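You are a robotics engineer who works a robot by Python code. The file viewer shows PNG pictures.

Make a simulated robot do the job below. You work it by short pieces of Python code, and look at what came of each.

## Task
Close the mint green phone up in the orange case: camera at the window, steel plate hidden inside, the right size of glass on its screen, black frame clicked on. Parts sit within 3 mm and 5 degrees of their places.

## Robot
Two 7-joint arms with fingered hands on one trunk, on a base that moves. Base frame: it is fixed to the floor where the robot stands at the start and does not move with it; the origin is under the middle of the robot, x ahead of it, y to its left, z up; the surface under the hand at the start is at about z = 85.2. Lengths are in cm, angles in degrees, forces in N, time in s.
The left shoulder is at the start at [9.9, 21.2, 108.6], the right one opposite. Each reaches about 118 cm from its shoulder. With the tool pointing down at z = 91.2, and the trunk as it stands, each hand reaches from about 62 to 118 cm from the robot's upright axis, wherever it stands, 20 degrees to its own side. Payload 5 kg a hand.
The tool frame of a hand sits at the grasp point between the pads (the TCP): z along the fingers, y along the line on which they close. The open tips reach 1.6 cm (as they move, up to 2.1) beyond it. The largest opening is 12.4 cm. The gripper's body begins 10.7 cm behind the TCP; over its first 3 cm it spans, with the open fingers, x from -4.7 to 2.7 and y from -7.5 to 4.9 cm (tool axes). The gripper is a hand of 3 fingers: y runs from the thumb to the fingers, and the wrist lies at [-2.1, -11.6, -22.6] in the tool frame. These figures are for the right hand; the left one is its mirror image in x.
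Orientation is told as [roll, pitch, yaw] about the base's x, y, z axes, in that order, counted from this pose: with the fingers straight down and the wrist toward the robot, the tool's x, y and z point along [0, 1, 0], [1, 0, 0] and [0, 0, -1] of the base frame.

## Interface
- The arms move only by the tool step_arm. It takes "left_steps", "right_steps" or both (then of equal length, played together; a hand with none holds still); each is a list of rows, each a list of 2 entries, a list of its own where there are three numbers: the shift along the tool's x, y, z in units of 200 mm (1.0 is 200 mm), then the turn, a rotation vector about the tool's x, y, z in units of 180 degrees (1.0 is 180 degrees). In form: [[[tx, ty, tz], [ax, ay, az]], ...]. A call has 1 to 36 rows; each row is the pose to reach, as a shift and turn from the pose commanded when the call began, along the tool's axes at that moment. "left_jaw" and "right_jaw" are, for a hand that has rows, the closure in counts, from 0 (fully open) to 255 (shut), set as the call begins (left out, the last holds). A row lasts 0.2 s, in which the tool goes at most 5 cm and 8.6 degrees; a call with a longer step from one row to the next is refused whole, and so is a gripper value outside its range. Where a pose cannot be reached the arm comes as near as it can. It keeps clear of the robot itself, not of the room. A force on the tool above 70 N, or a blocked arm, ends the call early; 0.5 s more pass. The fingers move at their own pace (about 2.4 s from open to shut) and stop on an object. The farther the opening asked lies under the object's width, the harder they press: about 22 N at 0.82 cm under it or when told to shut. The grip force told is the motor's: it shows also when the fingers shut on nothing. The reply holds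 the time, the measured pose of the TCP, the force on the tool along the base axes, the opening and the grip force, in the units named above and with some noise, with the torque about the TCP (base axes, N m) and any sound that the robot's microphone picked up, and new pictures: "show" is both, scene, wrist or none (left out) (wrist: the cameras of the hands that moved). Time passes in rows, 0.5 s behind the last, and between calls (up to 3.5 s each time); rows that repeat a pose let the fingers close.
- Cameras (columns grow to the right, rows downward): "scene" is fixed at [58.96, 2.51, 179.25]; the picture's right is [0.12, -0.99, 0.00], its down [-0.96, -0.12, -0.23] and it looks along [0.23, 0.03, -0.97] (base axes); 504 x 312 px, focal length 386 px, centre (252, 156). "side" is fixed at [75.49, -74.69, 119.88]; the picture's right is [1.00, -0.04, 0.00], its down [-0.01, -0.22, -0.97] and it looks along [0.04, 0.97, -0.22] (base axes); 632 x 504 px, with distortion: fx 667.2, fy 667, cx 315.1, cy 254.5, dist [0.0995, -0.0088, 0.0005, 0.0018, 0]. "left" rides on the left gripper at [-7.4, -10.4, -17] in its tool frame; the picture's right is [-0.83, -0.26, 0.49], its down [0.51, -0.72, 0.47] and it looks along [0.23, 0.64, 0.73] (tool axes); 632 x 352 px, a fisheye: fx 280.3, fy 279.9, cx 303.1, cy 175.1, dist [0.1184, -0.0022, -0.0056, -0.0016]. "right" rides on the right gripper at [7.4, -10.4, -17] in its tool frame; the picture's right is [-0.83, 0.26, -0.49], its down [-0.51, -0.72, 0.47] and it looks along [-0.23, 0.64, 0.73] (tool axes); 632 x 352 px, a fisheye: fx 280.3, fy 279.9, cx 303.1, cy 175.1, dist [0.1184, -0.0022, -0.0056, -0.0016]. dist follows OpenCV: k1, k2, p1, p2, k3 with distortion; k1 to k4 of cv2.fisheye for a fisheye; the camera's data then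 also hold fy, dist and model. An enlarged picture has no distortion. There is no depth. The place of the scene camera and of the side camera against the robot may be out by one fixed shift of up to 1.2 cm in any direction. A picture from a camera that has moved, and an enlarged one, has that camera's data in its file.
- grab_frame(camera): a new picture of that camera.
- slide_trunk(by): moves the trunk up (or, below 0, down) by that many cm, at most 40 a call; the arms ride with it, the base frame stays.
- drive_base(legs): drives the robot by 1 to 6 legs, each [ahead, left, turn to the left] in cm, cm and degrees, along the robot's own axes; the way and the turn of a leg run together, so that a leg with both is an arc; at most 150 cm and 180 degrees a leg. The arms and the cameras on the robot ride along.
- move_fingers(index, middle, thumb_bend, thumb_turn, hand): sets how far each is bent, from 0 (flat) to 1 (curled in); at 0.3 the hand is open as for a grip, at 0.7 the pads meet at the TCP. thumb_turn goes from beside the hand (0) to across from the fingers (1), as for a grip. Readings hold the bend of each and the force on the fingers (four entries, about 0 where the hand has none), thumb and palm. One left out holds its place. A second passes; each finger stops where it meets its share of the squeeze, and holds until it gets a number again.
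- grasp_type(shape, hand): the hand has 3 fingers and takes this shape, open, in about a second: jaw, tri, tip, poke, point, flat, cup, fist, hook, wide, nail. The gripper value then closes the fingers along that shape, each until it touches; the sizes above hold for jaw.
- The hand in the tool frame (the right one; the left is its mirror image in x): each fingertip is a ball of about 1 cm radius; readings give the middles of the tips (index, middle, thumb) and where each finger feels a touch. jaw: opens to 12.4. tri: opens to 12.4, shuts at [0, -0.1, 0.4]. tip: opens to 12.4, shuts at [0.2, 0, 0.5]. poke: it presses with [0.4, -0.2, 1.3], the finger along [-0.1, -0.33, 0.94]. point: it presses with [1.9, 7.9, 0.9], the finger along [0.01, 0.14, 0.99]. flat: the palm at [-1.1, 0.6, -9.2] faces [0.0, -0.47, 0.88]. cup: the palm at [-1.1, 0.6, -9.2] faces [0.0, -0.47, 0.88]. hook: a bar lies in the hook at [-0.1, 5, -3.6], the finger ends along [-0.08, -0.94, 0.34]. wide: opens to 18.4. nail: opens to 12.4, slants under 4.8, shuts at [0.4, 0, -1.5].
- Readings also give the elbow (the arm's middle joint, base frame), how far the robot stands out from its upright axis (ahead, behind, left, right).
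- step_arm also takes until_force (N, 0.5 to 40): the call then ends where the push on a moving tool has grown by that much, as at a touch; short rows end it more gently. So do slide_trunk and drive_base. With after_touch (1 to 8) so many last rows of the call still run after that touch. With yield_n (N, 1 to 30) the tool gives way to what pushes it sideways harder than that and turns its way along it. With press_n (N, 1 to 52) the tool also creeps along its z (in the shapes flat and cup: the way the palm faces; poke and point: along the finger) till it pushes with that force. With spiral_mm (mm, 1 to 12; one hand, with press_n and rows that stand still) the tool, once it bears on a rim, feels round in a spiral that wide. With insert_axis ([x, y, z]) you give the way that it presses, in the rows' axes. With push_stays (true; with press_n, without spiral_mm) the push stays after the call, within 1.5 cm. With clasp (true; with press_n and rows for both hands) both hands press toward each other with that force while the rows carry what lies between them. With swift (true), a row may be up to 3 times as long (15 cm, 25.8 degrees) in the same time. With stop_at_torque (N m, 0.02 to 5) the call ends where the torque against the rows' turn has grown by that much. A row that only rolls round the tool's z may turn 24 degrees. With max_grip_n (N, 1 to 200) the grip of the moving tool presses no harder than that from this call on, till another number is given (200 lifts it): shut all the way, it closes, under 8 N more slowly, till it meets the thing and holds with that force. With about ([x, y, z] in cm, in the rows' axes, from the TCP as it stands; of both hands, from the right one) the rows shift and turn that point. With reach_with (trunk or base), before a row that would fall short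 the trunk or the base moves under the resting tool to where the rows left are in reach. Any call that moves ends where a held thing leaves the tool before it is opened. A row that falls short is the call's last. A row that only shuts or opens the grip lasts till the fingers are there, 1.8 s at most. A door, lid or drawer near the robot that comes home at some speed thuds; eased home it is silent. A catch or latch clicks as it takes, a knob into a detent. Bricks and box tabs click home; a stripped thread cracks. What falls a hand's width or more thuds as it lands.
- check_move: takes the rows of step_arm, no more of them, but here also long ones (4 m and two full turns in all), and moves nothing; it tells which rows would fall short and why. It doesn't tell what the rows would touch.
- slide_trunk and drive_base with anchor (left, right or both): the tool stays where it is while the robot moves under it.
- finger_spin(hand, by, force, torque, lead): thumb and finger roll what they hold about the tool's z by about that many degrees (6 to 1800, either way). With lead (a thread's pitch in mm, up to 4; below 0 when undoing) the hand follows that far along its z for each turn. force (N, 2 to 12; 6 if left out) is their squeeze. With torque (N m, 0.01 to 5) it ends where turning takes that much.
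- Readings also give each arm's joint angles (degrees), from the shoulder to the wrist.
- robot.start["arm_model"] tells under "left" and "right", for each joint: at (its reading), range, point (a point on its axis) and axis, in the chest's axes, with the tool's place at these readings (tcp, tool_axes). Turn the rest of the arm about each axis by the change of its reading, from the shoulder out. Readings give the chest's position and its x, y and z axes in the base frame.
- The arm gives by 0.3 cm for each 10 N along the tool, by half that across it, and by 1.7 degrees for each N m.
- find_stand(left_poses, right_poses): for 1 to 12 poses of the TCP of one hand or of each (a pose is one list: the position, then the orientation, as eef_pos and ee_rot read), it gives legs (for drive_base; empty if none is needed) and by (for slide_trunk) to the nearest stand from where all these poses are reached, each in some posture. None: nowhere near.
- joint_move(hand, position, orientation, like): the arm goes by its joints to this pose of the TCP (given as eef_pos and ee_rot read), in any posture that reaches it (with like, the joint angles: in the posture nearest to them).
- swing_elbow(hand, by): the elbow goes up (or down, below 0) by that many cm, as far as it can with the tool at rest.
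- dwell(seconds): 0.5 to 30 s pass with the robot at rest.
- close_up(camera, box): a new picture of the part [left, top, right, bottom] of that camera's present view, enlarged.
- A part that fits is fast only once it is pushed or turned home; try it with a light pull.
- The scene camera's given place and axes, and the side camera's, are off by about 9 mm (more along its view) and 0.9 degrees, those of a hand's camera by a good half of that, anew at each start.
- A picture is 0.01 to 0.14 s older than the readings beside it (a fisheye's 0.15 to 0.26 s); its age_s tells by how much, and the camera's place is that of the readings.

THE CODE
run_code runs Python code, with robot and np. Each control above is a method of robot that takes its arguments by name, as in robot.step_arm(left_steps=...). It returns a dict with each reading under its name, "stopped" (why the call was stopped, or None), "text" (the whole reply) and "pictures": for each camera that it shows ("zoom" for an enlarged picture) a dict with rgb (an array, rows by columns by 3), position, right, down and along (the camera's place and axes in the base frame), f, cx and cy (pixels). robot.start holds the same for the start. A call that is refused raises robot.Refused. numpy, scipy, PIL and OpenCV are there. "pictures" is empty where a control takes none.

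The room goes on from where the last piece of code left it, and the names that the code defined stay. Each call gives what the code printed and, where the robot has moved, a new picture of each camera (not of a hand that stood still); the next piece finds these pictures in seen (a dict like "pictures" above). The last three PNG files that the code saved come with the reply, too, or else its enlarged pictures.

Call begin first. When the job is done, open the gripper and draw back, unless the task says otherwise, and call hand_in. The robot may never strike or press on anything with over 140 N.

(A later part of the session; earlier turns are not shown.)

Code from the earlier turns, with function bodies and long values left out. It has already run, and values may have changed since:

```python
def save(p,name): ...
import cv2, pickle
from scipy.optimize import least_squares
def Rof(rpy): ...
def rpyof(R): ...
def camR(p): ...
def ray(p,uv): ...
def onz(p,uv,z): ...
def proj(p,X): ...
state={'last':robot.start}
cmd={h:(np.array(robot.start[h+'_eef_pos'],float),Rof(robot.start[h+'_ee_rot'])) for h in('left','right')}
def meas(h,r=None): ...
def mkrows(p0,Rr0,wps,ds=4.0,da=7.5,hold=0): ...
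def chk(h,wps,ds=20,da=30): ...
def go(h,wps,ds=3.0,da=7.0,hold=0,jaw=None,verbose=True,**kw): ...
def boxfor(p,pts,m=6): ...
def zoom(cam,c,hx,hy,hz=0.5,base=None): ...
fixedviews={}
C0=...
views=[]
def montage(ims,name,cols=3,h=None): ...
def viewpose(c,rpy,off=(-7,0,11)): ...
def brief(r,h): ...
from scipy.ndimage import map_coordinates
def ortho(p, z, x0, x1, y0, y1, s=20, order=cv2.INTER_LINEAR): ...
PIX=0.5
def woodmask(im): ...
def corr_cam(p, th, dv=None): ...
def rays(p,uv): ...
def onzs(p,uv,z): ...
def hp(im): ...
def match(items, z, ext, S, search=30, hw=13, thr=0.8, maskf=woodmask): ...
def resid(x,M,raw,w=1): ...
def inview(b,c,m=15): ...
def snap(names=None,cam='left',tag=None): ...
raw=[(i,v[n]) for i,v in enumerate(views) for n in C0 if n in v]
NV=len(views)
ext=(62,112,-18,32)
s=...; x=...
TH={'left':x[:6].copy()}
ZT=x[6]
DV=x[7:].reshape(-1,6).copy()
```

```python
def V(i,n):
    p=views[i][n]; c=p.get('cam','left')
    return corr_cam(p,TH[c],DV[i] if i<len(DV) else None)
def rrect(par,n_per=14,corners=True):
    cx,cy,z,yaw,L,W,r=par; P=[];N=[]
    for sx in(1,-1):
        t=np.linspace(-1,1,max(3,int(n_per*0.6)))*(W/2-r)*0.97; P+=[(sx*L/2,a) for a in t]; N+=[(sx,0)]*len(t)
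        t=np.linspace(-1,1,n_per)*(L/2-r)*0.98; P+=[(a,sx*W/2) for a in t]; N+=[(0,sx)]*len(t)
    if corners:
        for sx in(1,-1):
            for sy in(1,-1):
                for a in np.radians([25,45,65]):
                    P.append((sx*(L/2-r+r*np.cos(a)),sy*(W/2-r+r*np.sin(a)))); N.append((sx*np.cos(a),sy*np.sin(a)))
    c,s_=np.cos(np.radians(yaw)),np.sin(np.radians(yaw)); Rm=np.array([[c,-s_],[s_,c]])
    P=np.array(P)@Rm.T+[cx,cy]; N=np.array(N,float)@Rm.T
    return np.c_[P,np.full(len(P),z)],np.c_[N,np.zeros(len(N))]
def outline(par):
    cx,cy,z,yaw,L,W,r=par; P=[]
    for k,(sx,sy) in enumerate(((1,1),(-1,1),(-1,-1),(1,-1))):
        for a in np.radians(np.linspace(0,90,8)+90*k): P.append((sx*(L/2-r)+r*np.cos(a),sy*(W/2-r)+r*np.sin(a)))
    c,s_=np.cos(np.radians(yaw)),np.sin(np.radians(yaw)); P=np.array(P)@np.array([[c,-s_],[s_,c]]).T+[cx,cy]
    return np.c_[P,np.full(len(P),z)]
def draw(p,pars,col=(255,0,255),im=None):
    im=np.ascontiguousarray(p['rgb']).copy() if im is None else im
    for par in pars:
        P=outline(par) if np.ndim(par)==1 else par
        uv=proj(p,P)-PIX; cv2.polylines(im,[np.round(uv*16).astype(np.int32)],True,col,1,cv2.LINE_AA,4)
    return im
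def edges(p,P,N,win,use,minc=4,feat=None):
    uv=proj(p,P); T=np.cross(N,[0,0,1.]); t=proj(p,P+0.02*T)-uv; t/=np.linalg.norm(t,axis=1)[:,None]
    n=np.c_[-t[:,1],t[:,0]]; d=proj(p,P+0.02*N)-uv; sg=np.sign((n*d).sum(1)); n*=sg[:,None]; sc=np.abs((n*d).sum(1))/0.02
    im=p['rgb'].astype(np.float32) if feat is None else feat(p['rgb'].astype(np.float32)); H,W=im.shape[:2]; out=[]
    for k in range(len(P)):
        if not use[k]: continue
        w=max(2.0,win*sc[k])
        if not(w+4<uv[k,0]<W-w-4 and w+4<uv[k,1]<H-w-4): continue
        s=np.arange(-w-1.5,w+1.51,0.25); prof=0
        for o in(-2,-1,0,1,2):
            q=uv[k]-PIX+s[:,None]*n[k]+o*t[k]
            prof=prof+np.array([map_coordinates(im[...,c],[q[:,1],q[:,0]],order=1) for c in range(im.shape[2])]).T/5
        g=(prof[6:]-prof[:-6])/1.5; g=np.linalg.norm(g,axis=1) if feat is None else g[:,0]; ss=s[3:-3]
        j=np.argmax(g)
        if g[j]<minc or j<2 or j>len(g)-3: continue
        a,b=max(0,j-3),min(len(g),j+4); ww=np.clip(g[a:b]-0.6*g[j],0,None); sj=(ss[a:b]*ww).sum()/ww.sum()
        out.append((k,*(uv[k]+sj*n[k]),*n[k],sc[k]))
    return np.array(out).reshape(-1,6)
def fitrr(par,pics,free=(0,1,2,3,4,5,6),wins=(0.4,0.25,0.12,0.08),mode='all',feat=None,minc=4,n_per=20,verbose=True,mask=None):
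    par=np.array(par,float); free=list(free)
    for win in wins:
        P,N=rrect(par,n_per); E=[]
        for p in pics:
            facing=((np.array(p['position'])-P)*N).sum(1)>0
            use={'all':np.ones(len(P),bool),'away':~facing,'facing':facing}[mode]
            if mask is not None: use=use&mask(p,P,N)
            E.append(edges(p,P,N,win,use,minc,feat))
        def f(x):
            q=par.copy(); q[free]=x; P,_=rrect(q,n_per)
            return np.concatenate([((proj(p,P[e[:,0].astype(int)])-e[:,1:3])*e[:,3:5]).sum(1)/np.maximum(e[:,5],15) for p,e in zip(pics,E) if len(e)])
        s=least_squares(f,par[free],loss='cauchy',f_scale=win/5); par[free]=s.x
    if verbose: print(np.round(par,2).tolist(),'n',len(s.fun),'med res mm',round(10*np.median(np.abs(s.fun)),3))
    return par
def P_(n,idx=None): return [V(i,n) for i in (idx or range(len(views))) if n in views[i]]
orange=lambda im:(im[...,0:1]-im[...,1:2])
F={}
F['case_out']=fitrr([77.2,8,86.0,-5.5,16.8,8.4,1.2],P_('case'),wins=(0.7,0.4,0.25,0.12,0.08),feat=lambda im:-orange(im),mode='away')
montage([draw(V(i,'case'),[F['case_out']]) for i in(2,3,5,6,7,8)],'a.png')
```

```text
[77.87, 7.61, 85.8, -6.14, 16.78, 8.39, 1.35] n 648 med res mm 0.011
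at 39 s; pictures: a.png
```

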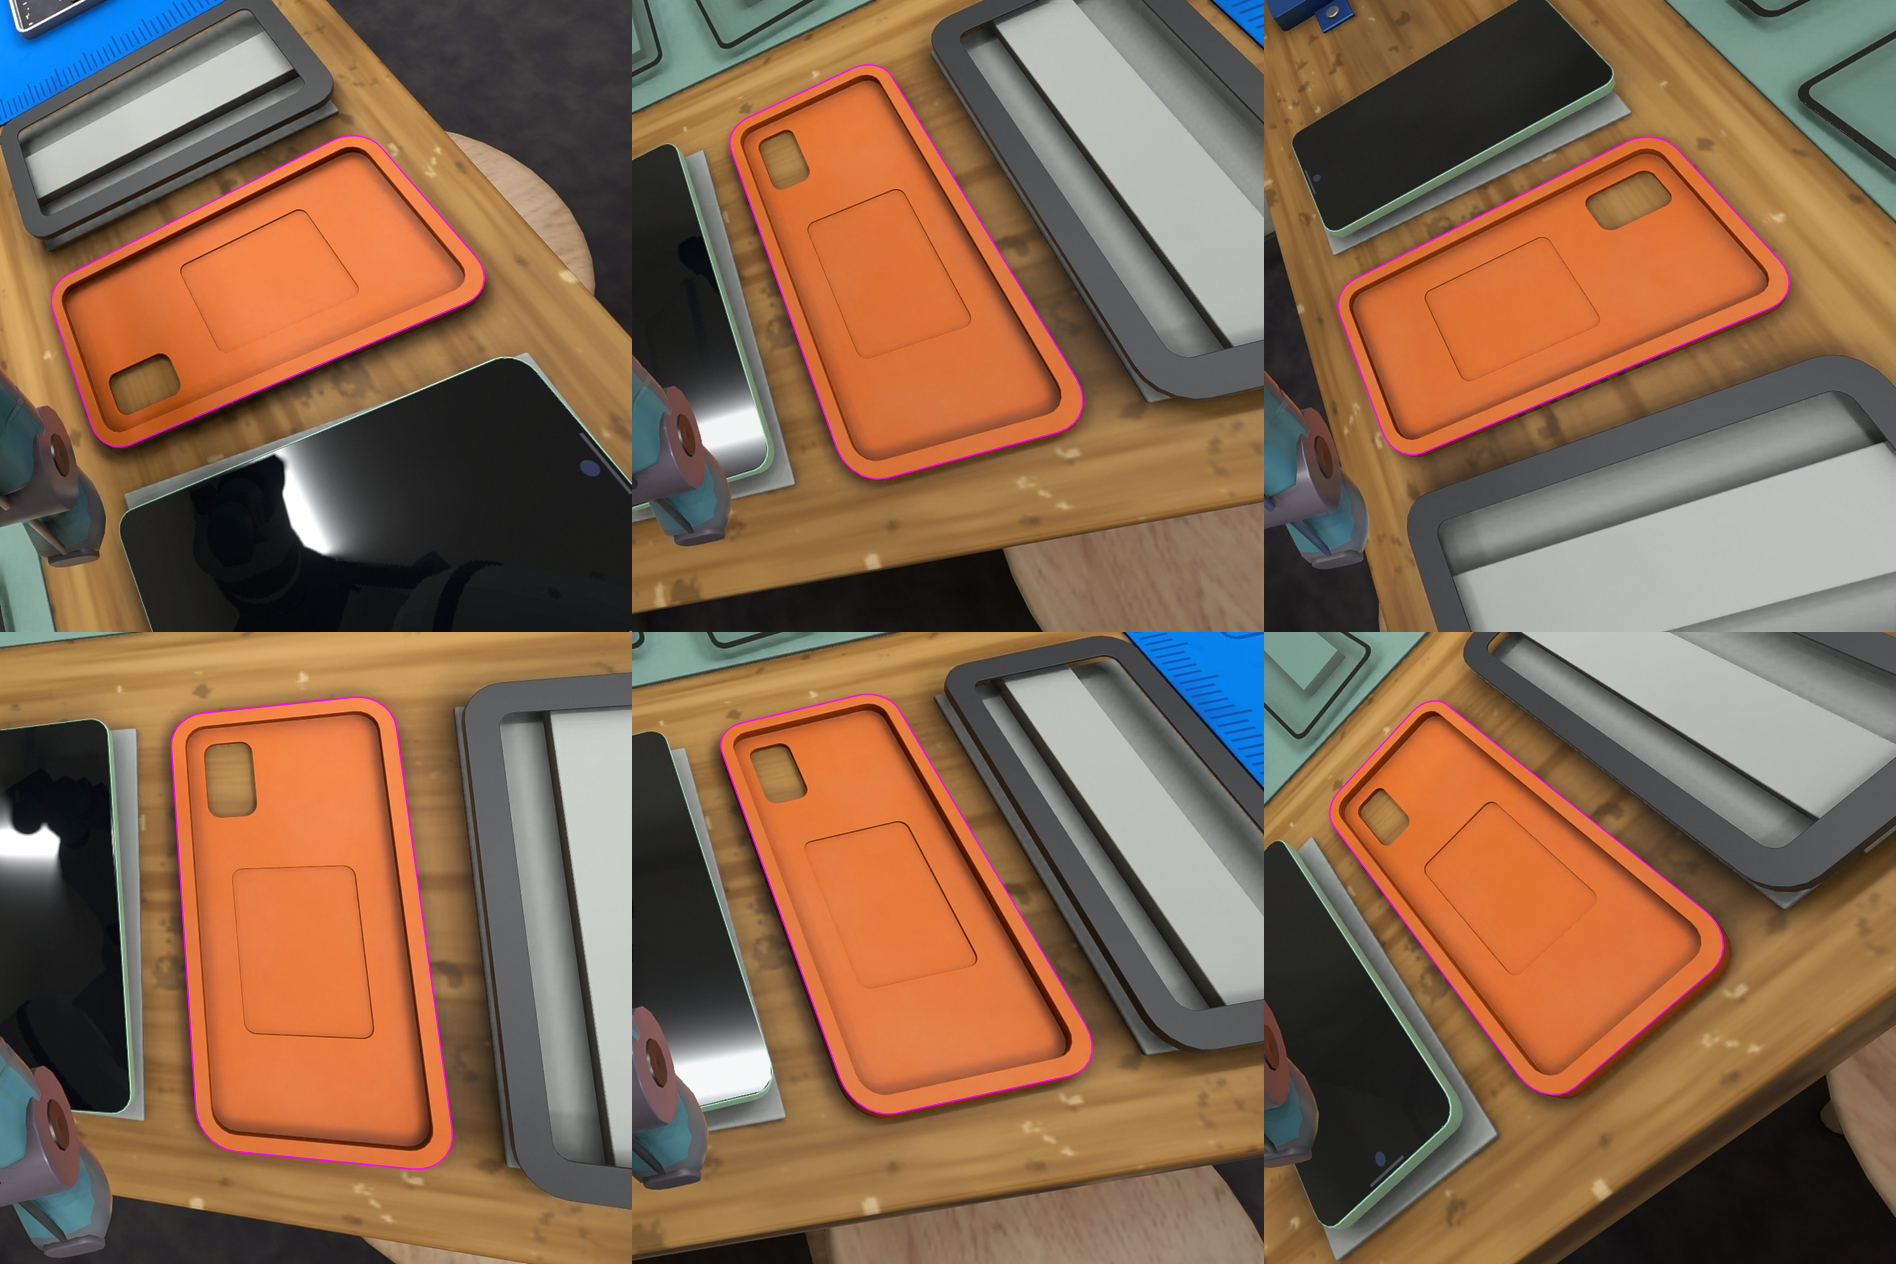

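```python
c=F['case_out']
def inaxes(par,dx,dy):
    a=np.radians(par[3]); return par[0]+dx*np.cos(a)-dy*np.sin(a), par[1]+dx*np.sin(a)+dy*np.cos(a)
lum=lambda im:im.mean(2,keepdims=True)
F['case_in']=fitrr([c[0],c[1],c[2],c[3],15.7,7.3,0.8],P_('case'),wins=(0.15,0.1,0.06),feat=lum,minc=2)
F['recess']=fitrr([*inaxes(c,-1.3,0),85.2,c[3],6.2,4.3,0.4],P_('case'),wins=(0.5,0.3,0.15,0.08),minc=2)
F['window']=fitrr([*inaxes(c,5.5,2.1),85.2,c[3],3.0,1.8,0.4],P_('case'),wins=(0.5,0.3,0.15,0.08),mode='facing',feat=orange,n_per=10)
green=lambda im:(im[...,1:2]-im[...,0:1])
F['screen']=fitrr([79.7,17.45,86.6,-5.7,15.4,7.0,0.8],P_('phone'),wins=(0.4,0.3,0.15,0.08),feat=green,minc=2)
F['phone']=fitrr(F['screen']+[0,0,0,0,.1,.1,0.05],P_('phone'),wins=(0.15,0.08),feat=lambda im:-green(im),mode='away',minc=2)
F['frame_out']=fitrr([76.6,-2.5,86.7,-8.3,16.8,8.4,1.35],P_('frame'),wins=(0.5,0.3,0.15,0.08),mode='away')
F['frame_in']=fitrr([*F['frame_out'][:4],14.3,6.2,0.5],P_('frame'),wins=(0.5,0.3,0.15,0.08),mode='facing',feat=lambda im:-lum(im))
F['plate']=fitrr([96,-4.8,86.2,-6.5,6.3,4.3,0.4],P_('plate'),wins=(0.6,0.4,0.2,0.08),mode='all',feat=green,minc=2)
F['gb']=fitrr([98.2,5.0,86.2,-2.6,15,6.8,0.7],P_('gb'),wins=(0.6,0.4,0.2,0.08),mode='away',feat=lum)
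F['gb_in']=fitrr(F['gb']-[0,0,0,0,0.7,0.5,0.2],P_('gb'),wins=(0.2,0.15,0.08),mode='all',feat=lambda im:-lum(im))
F['gs']=fitrr([99.4,13.9,86.2,-7,12.5,5.7,0.7],P_('gs')+P_('gb',[15,16,12]),wins=(0.6,0.4,0.2,0.08),mode='away',feat=lum)
montage([draw(V(i,n),list(F.values())) for i,n in((6,'case'),(4,'phone'),(3,'frame'),(14,'plate'),(13,'gb'),(16,'gb'))],'a.png')
```

```text
[77.86, 7.61, 85.79, -6.15, 15.66, 7.27, 0.84] n 912 med res mm 0.02
[76.68, 7.74, 85.23, -6.15, 6.3, 4.51, 0.45] n 912 med res mm 0.027
[83.65, 9.0, 85.25, -6.2, 3.12, 1.9, 0.53] n 260 med res mm 0.009
[79.46, 17.58, 86.92, -5.28, 15.42, 7.04, 0.75] n 580 med res mm 0.074
[79.47, 17.58, 86.91, -5.3, 15.64, 7.25, 0.87] n 509 med res mm 0.033
[76.43, -2.48, 86.66, -8.12, 16.78, 8.37, 1.33] n 649 med res mm 0.046
[76.4, -2.46, 86.66, -8.13, 14.42, 6.28, 0.53] n 337 med res mm 0.023
[96.17, -4.67, 86.25, -6.73, 6.19, 4.39, 0.42] n 621 med res mm 0.071
[98.34, 5.27, 86.23, -1.91, 15.16, 6.89, 0.73] n 328 med res mm 0.027
[98.39, 5.27, 86.2, -1.91, 14.35, 6.39, 0.52] n 499 med res mm 0.048
[74.45, 17.28, 86.23, -6.98, 63.03, 5.79, 0.71] n 180 med res mm 0.037
at 39 s; pictures: a.png
```

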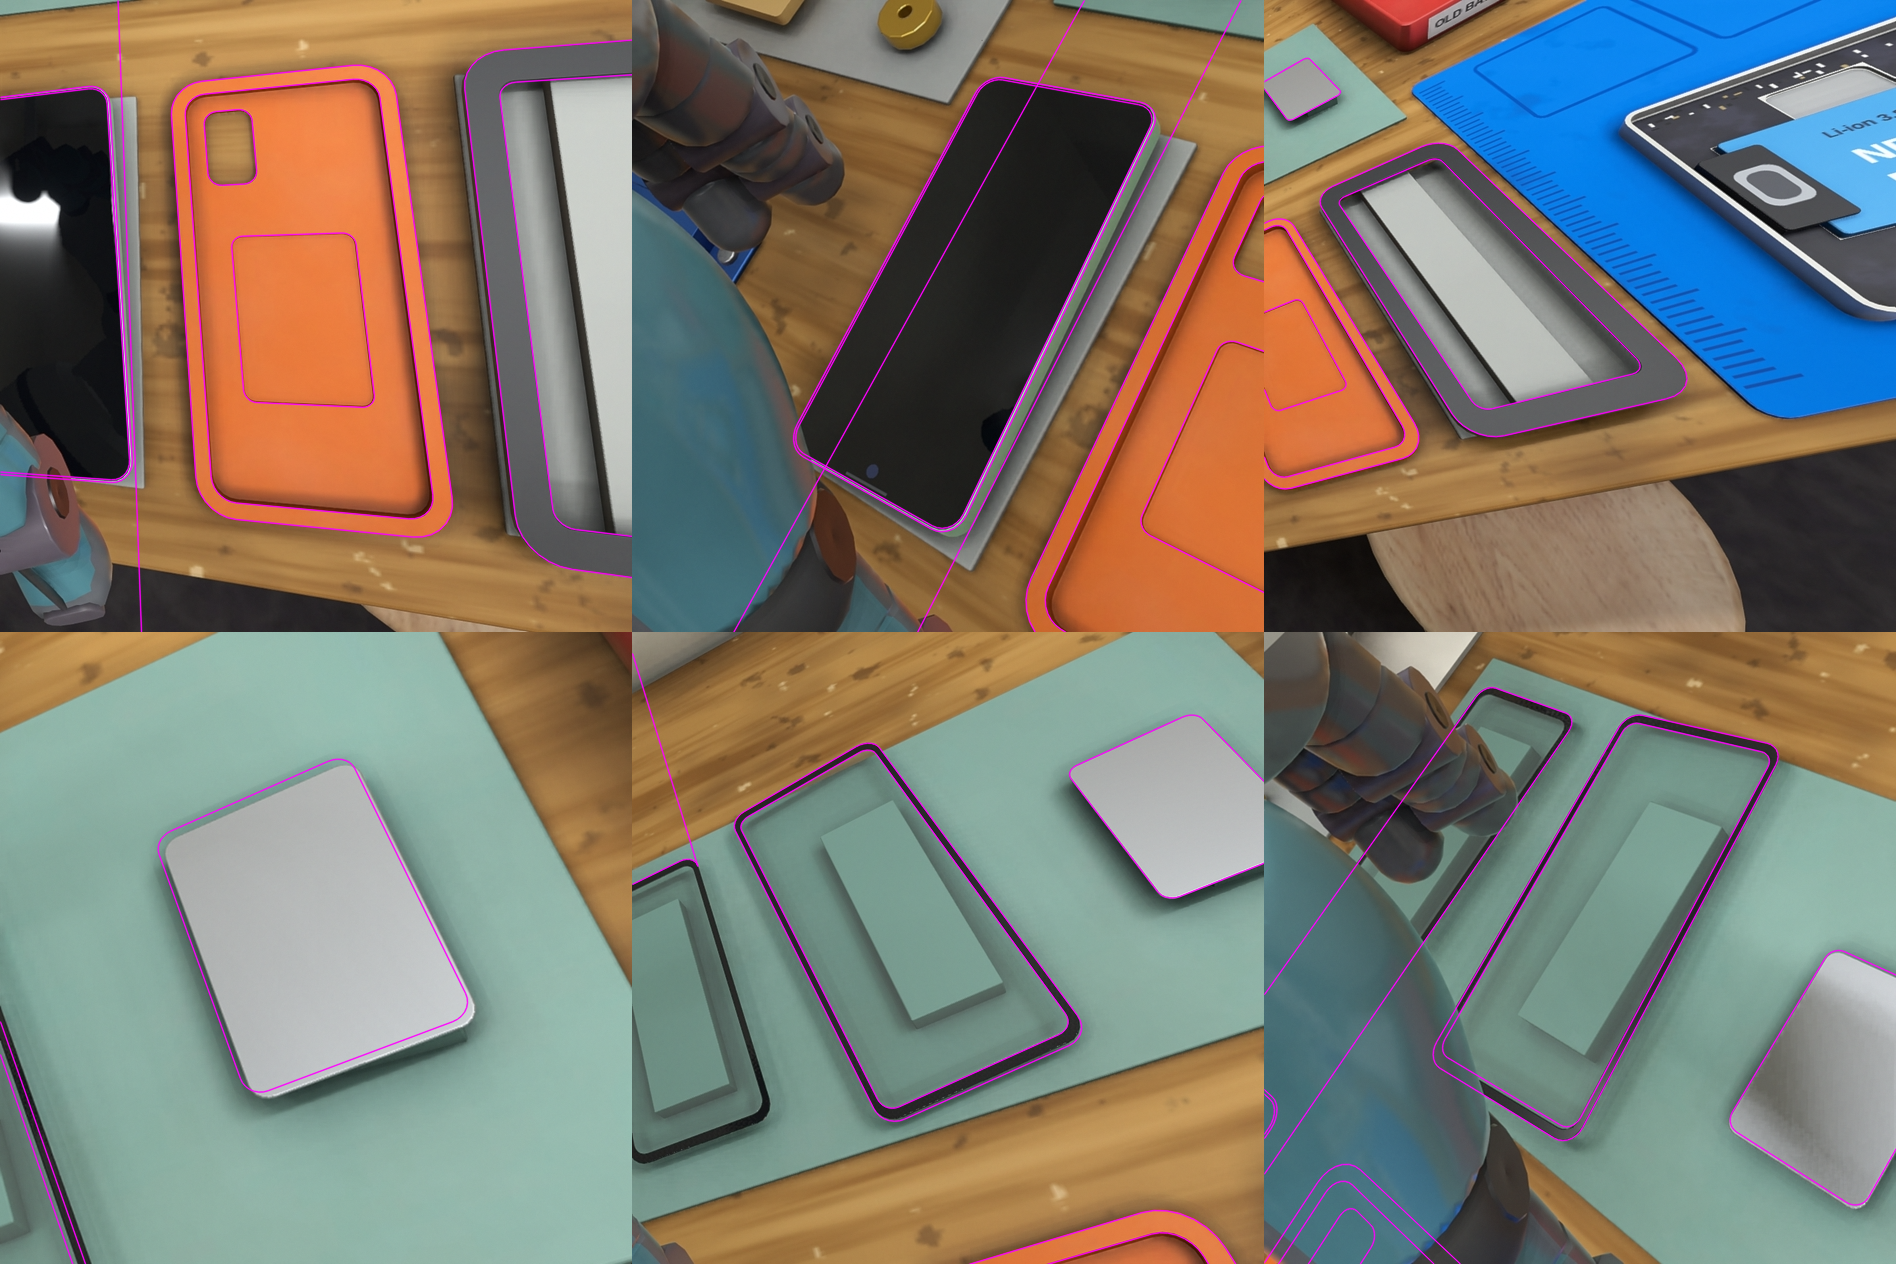

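```python
del F['gs']
def fitcam(pics,models,th0,wins=(0.8,0.5,0.3,0.15,0.08),prior=(1,1,1,1,1,1),verbose=True,minc=3):
    th=np.array(th0,float)
    for win in wins:
        E=[]
        for p in pics:
            q=corr_cam(p,th)
            for par,mode,feat in models:
                P,N=rrect(par,20); facing=((q['position']-P)*N).sum(1)>0
                use={'all':np.ones(len(P),bool),'away':~facing,'facing':facing}[mode]
                e=edges(q,P,N,win,use,minc,feat)
                if len(e): E.append((p,P[e[:,0].astype(int)],e))
        def f(x):
            return np.concatenate([((proj(corr_cam(p,x),P)-e[:,1:3])*e[:,3:5]).sum(1)/np.maximum(e[:,5],15) for p,P,e in E]+[(x-np.array(th0))/np.array(prior)*0.02])
        s=least_squares(f,th,loss='cauchy',f_scale=win/5); th=s.x
    if verbose: print(th,'n',len(s.fun),'med mm',10*np.median(np.abs(s.fun)))
    return th
negorange=lambda im:-orange(im); neggreen=lambda im:-green(im); neglum=lambda im:-lum(im)
models=[(F['case_out'],'away',negorange),(F['phone'],'away',neggreen),(F['frame_out'],'away',lum),(F['gb'],'all',lum),(F['plate'],'all',green),(F['window'],'facing',orange)]
sp=[fixedviews['scene',n] for n in('case','phone','frame','gb','plate')]
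TH['scene']=fitcam(sp,models,np.zeros(6))
sd=[fixedviews['side',n] for n in('case','phone','frame','gb','plate')]
montage([draw(p,list(F.values())) for p in sd[:5]]+[draw(corr_cam(sp[0],TH['scene']),list(F.values()))],'a.png')
```

```text
[-0.35  0.7   0.05  0.61  0.47 -0.43] n 670 med mm 0.06911629153822504
at 39 s; pictures: a.png
```

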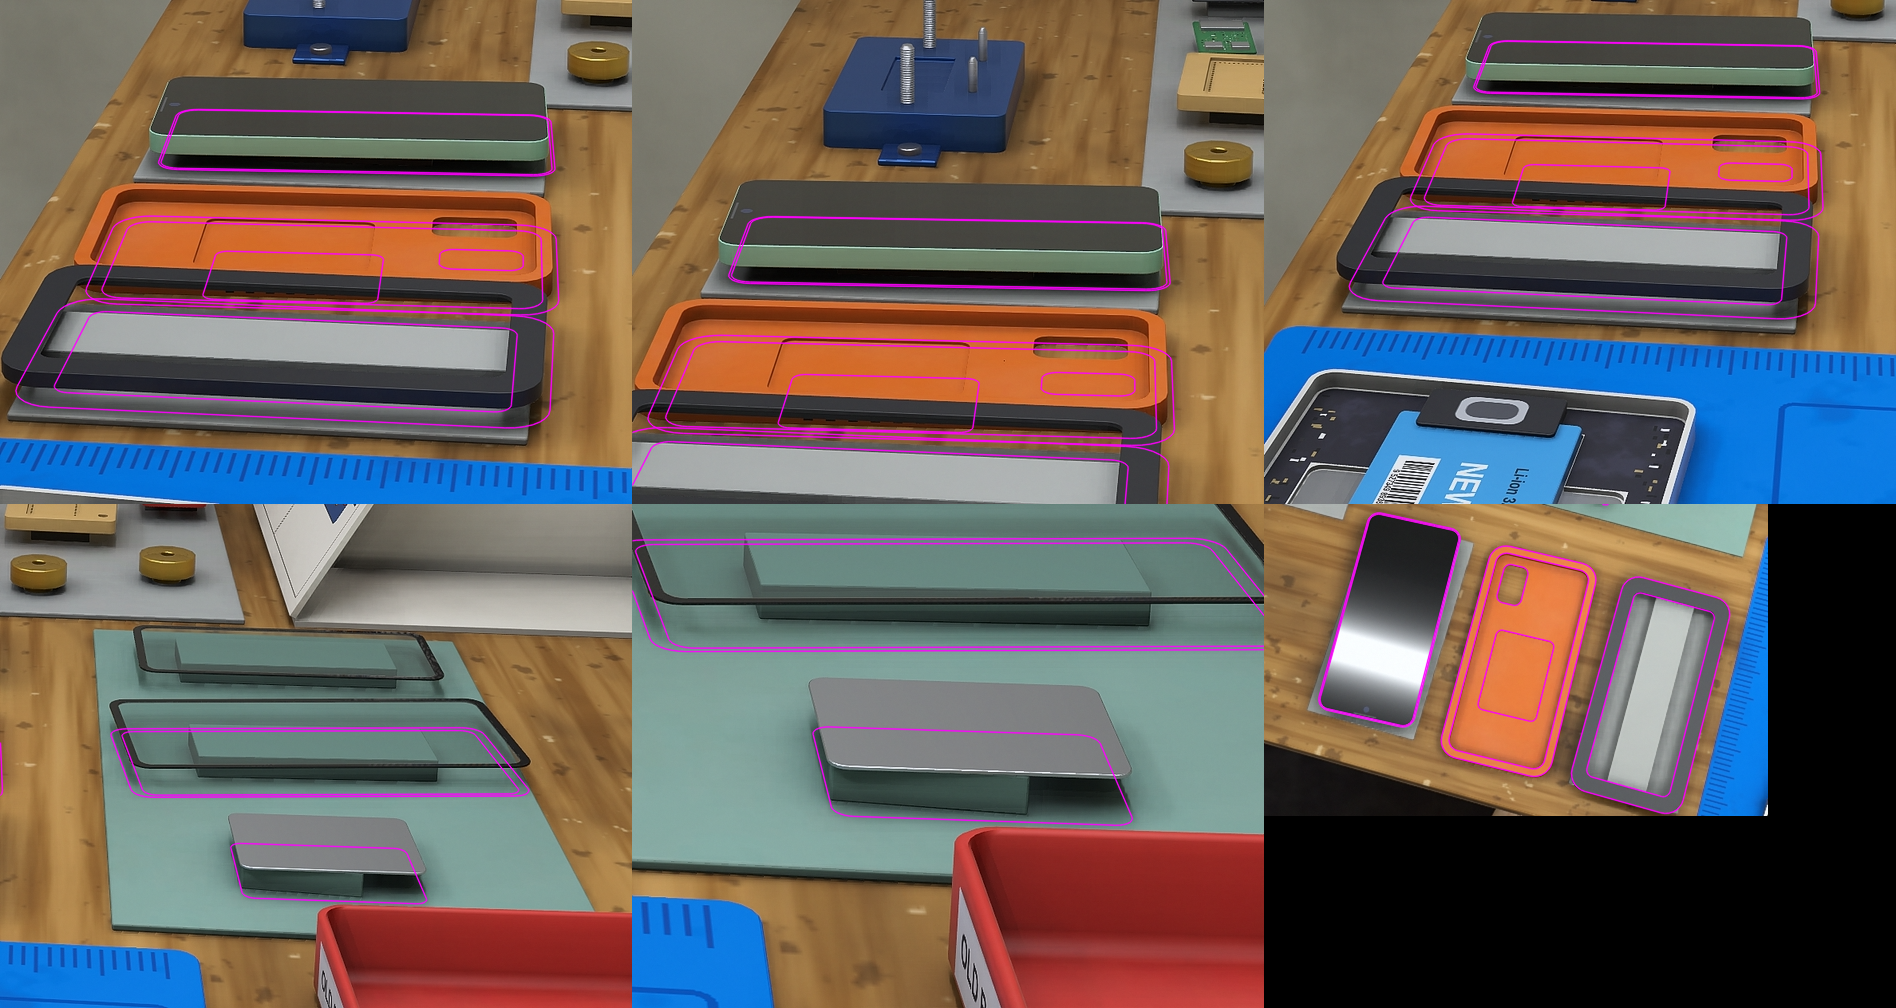

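```python
models_s=[(F['case_out'],'away',negorange),(F['screen'],'all',green),(F['frame_out'],'away',lum),(F['gb'],'all',lum),(F['plate'],'all',green),(F['frame_in'],'facing',neglum)]
TH['side']=fitcam(sd,models_s,[0.25,1.2,-0.5,0,0,0],wins=(1.0,0.6,0.4,0.3,0.15,0.08))
r=go('left',[([86,0,98],[0,0,-6.7])],hold=6,jaw=115)
print(r['left_fingertips'],r['left_bend'])
def Z(cam,c,hx,hy,hz=0.5):
    b=robot.grab_frame(camera=cam)['pictures'][cam]
    bb=corr_cam(b,TH.get(cam,np.zeros(6)))
    pts=np.array([[c[0]+a*hx,c[1]+b_*hy,c[2]+d*hz] for a in(-1,1) for b_ in(-1,1) for d in(-1,1)])
    z=robot.close_up(camera=cam,box=boxfor(bb,pts,1))['pictures']['zoom']; z['cam']=cam
    q=corr_cam(z,TH.get(cam,np.zeros(6))); q['raw']=z; q['tcp']=meas('left'); return q
def drawtips(p,r,h='left',im=None):
    im=np.ascontiguousarray(p['rgb']).copy() if im is None else im
    pos,R=meas(h,r)
    for t in r[h+'_fingertips']:
        X=pos+R@np.array(t); uv=proj(p,X)[0]-PIX; rad=p['f']*1.0/((X-p['position'])@p['along'])
        cv2.circle(im,tuple(np.round(uv*16).astype(int).tolist()),int(rad*16),(255,255,0),1,cv2.LINE_AA,4)
    return im
z=Z('side',(86,0,99.5),6,2,3); z2_=Z('left',(86,0,98),5,2.5,2)
montage([z,drawtips(z,r),z2_,drawtips(z2_,r)],'a.png',cols=2)
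montage([draw(corr_cam(p,TH['side']),list(F.values())) for p in sd[:5]],'b.png')
```

```text
[ 0.29  0.82  1.14 -0.37 -0.01 -0.1 ] n 640 med mm 0.10689802868221038
left pos [85.92, -0.03, 97.87] rot [-0.2, -0.1, -6.5] F [0.03, -0.12, -0.18] w 6.87 gf 0.0 ff [0.0, 0.0, 0.0, 0.1, 0.0, 0.0] elb [52.21, 41.38, 118.97] stopped None
[[-0.8, 4.28, 0.57], [1.56, 4.39, 0.51], [-0.04, -4.5, 0.38]] [0.48, 0.48, 0.48, 0.99]
at 42 s; pictures: scene, left, side, a.png, b.png
```

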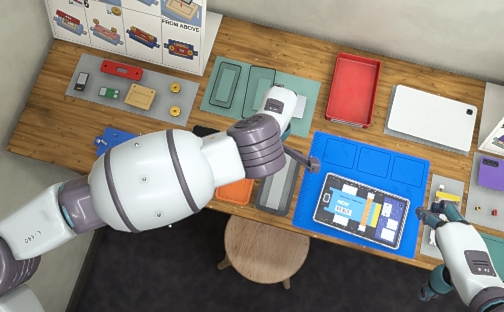

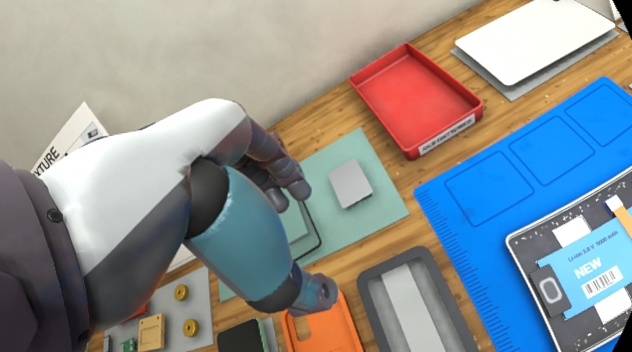

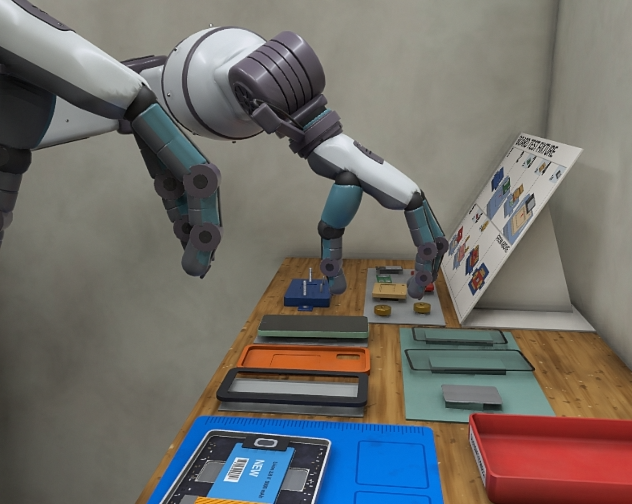

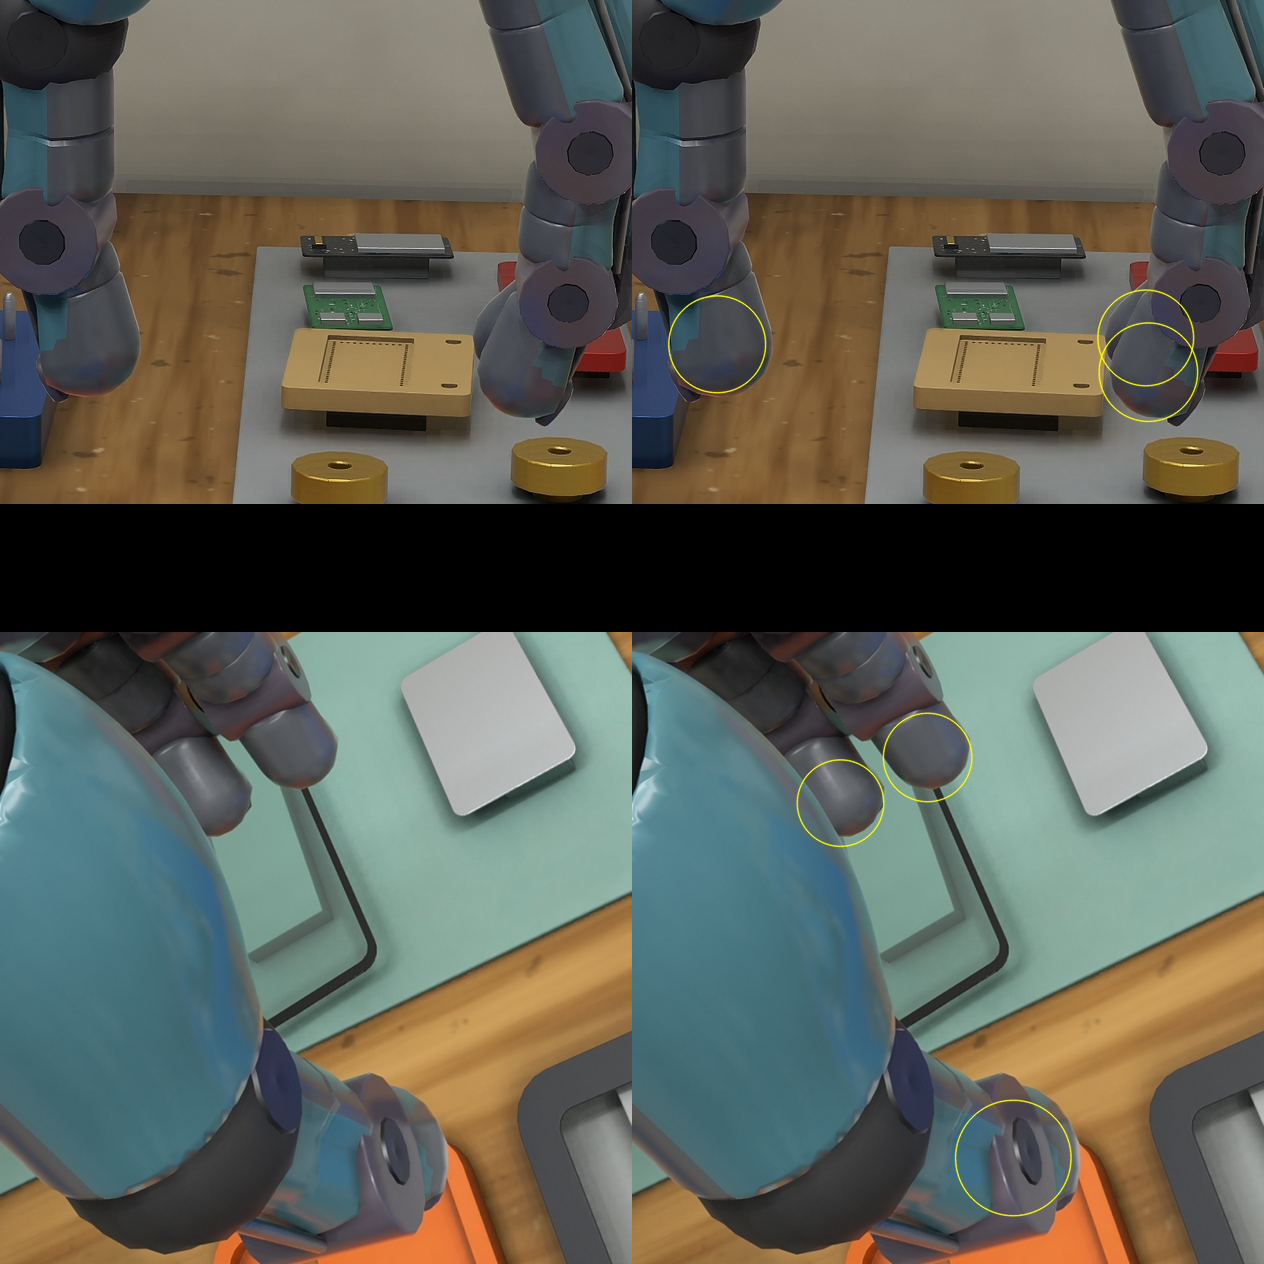

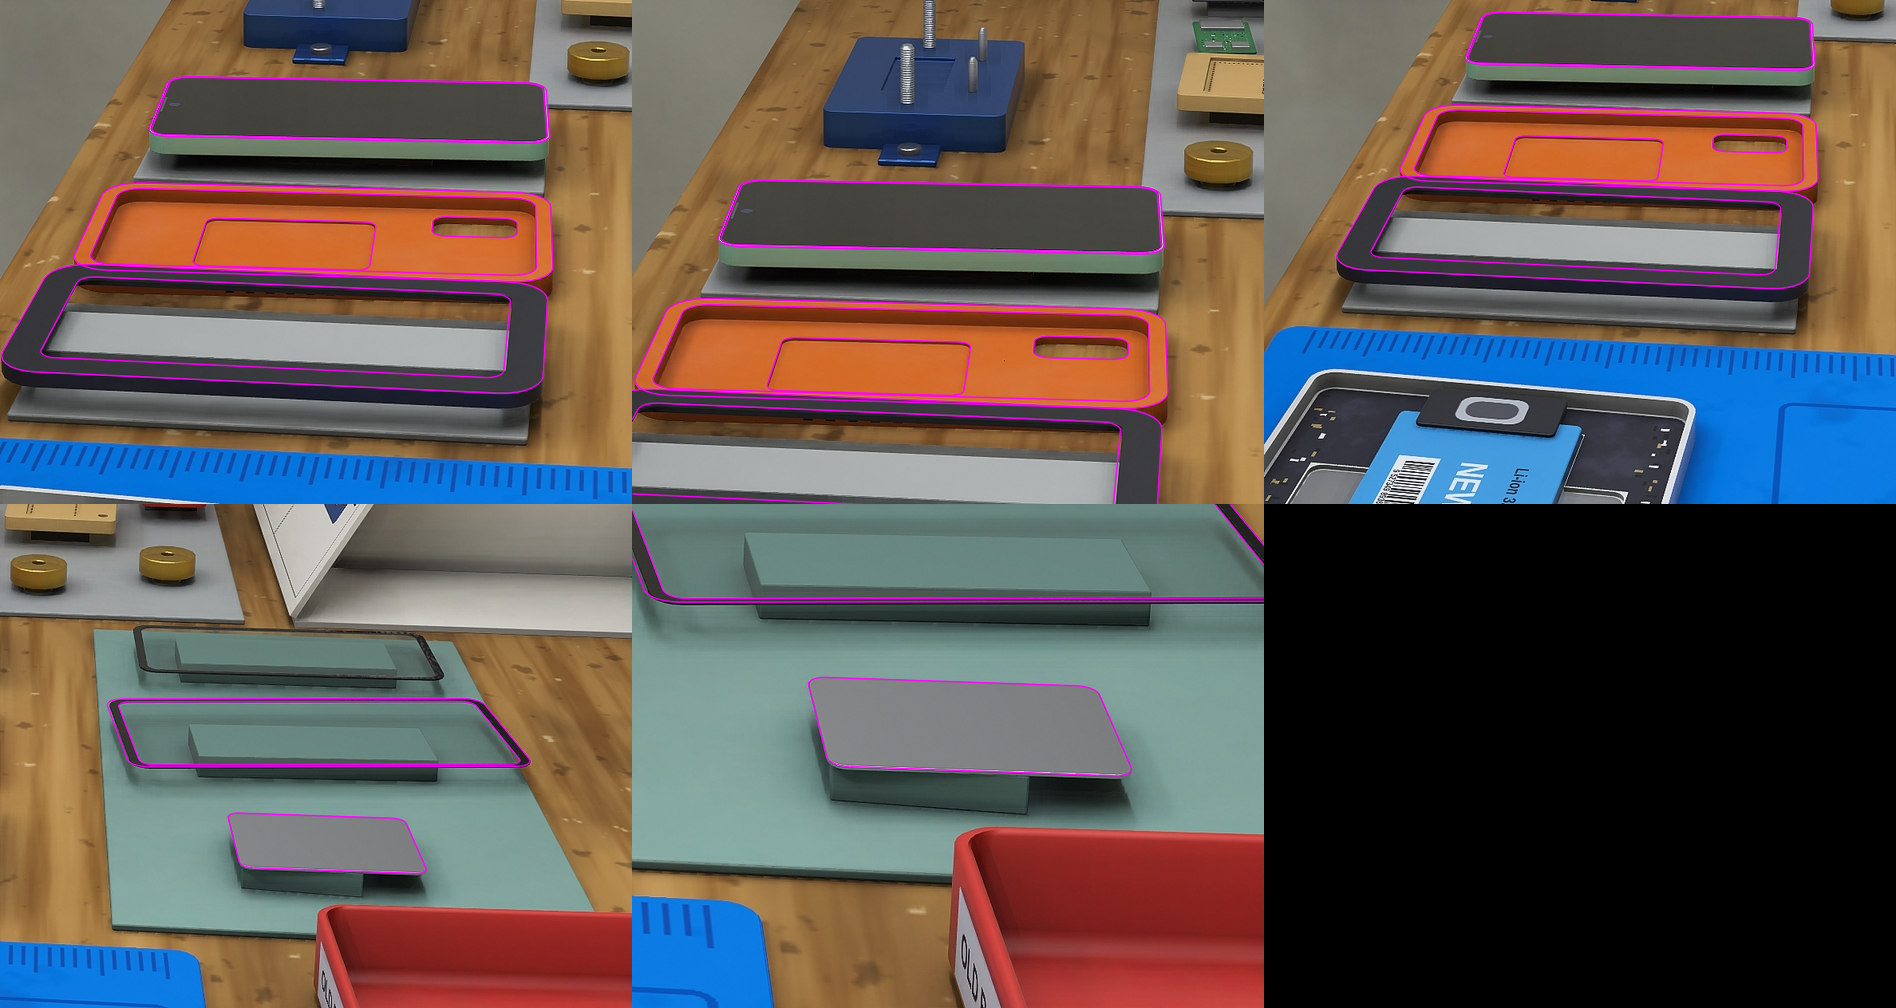

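```python
ps=corr_cam(fixedviews['side','plate'],TH['side'])
mz=ZT+0.2
for nm,uv in (('riser front-left bottom',(831-632,799-504)),('riser front-right bottom',(1027-632,814-504)),('glass riser FL',(760-632,618-504)),('glass riser FR',(1150-632,625-504))): print(nm,onz(ps,uv,mz))
p14=V(14,'plate'); print('v14',onz(p14,(466,408),mz))
p13=V(13,'plate'); print('v13',onz(p13,(1674-1264,400),mz),onz(p13,(1562-1264,434),mz))
p16=V(16,'plate'); print('v16',onz(p16,(481,308),mz))
print(outline(F['plate'])[[0,7,8,15,16,23,24,31]])
# thickness of phone, frame
pp=corr_cam(fixedviews['side','phone'],TH['side']); pf=corr_cam(fixedviews['side','frame'],TH['side'])
def zprofile(p,par,side=-1,dx=0):
    x,y=inaxes(par,dx,side*par[5]/2); zs=np.arange(par[2]+0.2,ZT-0.1,-0.05)
    uv=proj(p,np.c_[np.full(len(zs),x),np.full(len(zs),y),zs])-PIX
    v=np.array([map_coordinates(p['rgb'][...,c].astype(float),[uv[:,1],uv[:,0]],order=1) for c in range(3)]).T
    print(' '.join(f'{z:.2f}:{int(a[0])},{int(a[1])},{int(a[2])}' for z,a in zip(zs,v)))
zprofile(pp,F['phone']); zprofile(pf,F['frame_out'])
jawtab={}
for j in (85,100,115,125,135):
    r=go('left',[cmd['left']],hold=2,jaw=j,verbose=False); jawtab[j]=(r['left_grip_width'],r['left_fingertips']); print(j,jawtab[j])
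```

```text
riser front-left bottom [93.09 -5.81 85.16]
riser front-right bottom [96.98 -6.64 85.16]
glass riser FL [93.58  3.54 85.16]
glass riser FR [102.57   2.8   85.16]
v14 [92.9  -6.13 85.16]
v13 [93.07 -6.18 85.16] [93.58 -3.9  85.16]
v16 [96.82 -6.9  85.16]
[[99.45 -3.27 86.25]
 [99.09 -2.81 86.25]
 [93.77 -2.18 86.25]
 [93.3  -2.55 86.25]
 [92.89 -6.08 86.25]
 [93.25 -6.54 86.25]
 [98.57 -7.17 86.25]
 [99.04 -6.8  86.25]]
87.11:68,67,62 87.06:68,67,62 87.01:44,53,45 86.96:143,168,153 86.91:122,149,127 86.86:112,133,108 86.81:112,132,107 86.76:110,129,104 86.71:110,128,103 86.66:110,128,103 86.61:110,128,103 86.56:110,128,103 86.51:107,127,100 86.46:106,125,100 86.41:107,124,100 86.36:106,123,99 86.31:105,123,99 86.26:104,120,97 86.21:119,128,107 86.16:27,29,17 86.11:4,3,3 86.06:9,6,5 86.01:10,7,5 85.96:10,7,5 85.91:13,12,10 85.86:11,10,8 85.81:10,9,7 85.76:9,9,7 85.71:10,10,9 85.66:15,15,14 85.61:23,23,22 85.56:29,30,29 85.51:41,42,42 85.46:61,64,63 85.41:74,76,76 85.36:80,83,82 85.31:89,92,92 85.26:100,103,103 85.21:110,113,112 85.16:121,123,122 85.11:128,130,130 85.06:138,139,138 85.01:119,117,115 84.96:90,72,63 84.91:153,95,62
86.86:56,56,60 86.81:55,56,60 86.76:55,56,60 86.71:60,60,65 86.66:58,59,65 86.61:20,23,32 86.56:25,29,39 86.51:25,28,40 86.46:25,28,41 86.41:24,28,40 86.36:24,27,40 86.31:25,27,39 86.26:26,29,40 86.21:16,17,28 86.16:50,53,59 86.11:134,137,138 86.06:120,122,123 86.01:118,121,122 85.96:114,116,117 85.91:106,109,109 85.86:99,102,102 85.81:91,93,93 85.76:85,88,87 85.71:80,82,81 85.66:78,79,79 85.61:77,78,78 85.56:78,80,79 85.51:81,84,84 85.46:85,88,88 85.41:93,96,96 85.36:98,101,100 85.31:104,107,106 85.26:127,129,128 85.21:113,114,113 85.16:82,81,79 85.11:57,56,55 85.06:58,56,53 85.01:41,33,25 84.96:72,55,37 84.91:85,61,36
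85 (8.16, [[-0.75, 5.02, 0.41], [1.46, 5.13, 0.5], [-0.01, -5.17, 0.41]])
100 (7.47, [[-0.82, 4.73, 0.53], [1.51, 4.69, 0.55], [-0.03, -4.74, 0.43]])
115 (6.7, [[-0.77, 4.28, 0.52], [1.5, 4.34, 0.46], [-0.02, -4.38, 0.4]])
125 (6.36, [[-0.88, 4.07, 0.46], [1.43, 4.16, 0.51], [-0.02, -4.2, 0.34]])
135 (5.88, [[-0.78, 4.0, 0.49], [1.43, 3.93, 0.46], [-0.07, -4.03, 0.39]])
at 48 s; pictures: scene, left, side
```

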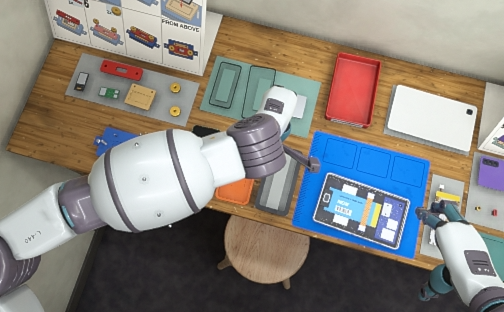

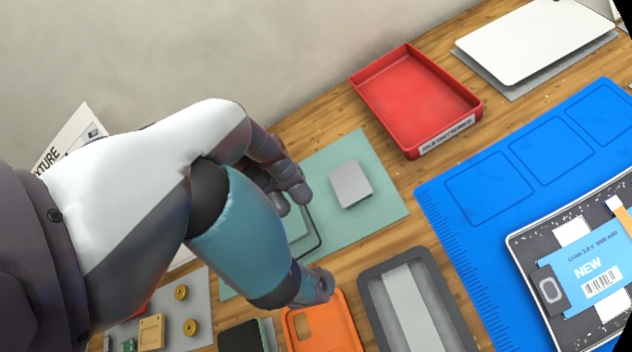

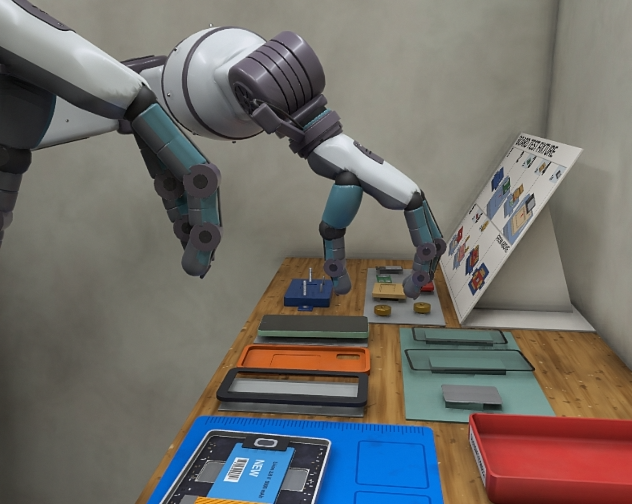

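```python
def avgpose(h,n=4):
    P=[];Q=[]
    for i in range(n):
        r=robot.dwell(seconds=0.5); P.append(r[h+'_eef_pos']); Q.append(r[h+'_ee_rot'])
    state['last']=r; return np.mean(P,0),np.mean(Q,0),np.std(P,0),r
pl=F['plate']; yawp=pl[3]
px,py=inaxes(pl,0.04,-0.15)
rp=[0,-0.8,yawp]
r=go('left',[([px,py,94],rp),([px,py,89.5],rp)],ds=2,hold=3,jaw=103,max_grip_n=4)
print(px,py); print(avgpose('left',6)[:3]); r=state['last']
z=Z('side',(px,py,87.5),6,2,2.5); z2_=Z('left',(px,py,87),5,3,2)
montage([drawtips(z,r,im=draw(z,[pl])),drawtips(z2_,r,im=draw(z2_,[pl]))],'a.png',cols=2)
```

```text
left pos [95.98, -4.9, 89.43] rot [-0.3, -0.9, -7.0] F [0.03, 0.25, 0.13] w 7.26 gf 0.0 ff [0.0, 0.0, 0.0, 0.0, 0.1, 0.0] elb [56.25, 32.91, 112.75] stopped None
96.19281944164013 -4.8278688850577005
(array([96.  , -4.89, 89.41]), array([-0.3, -0.9, -7. ]), array([0., 0., 0.]))
at 53 s; pictures: scene, left, side, a.png
```

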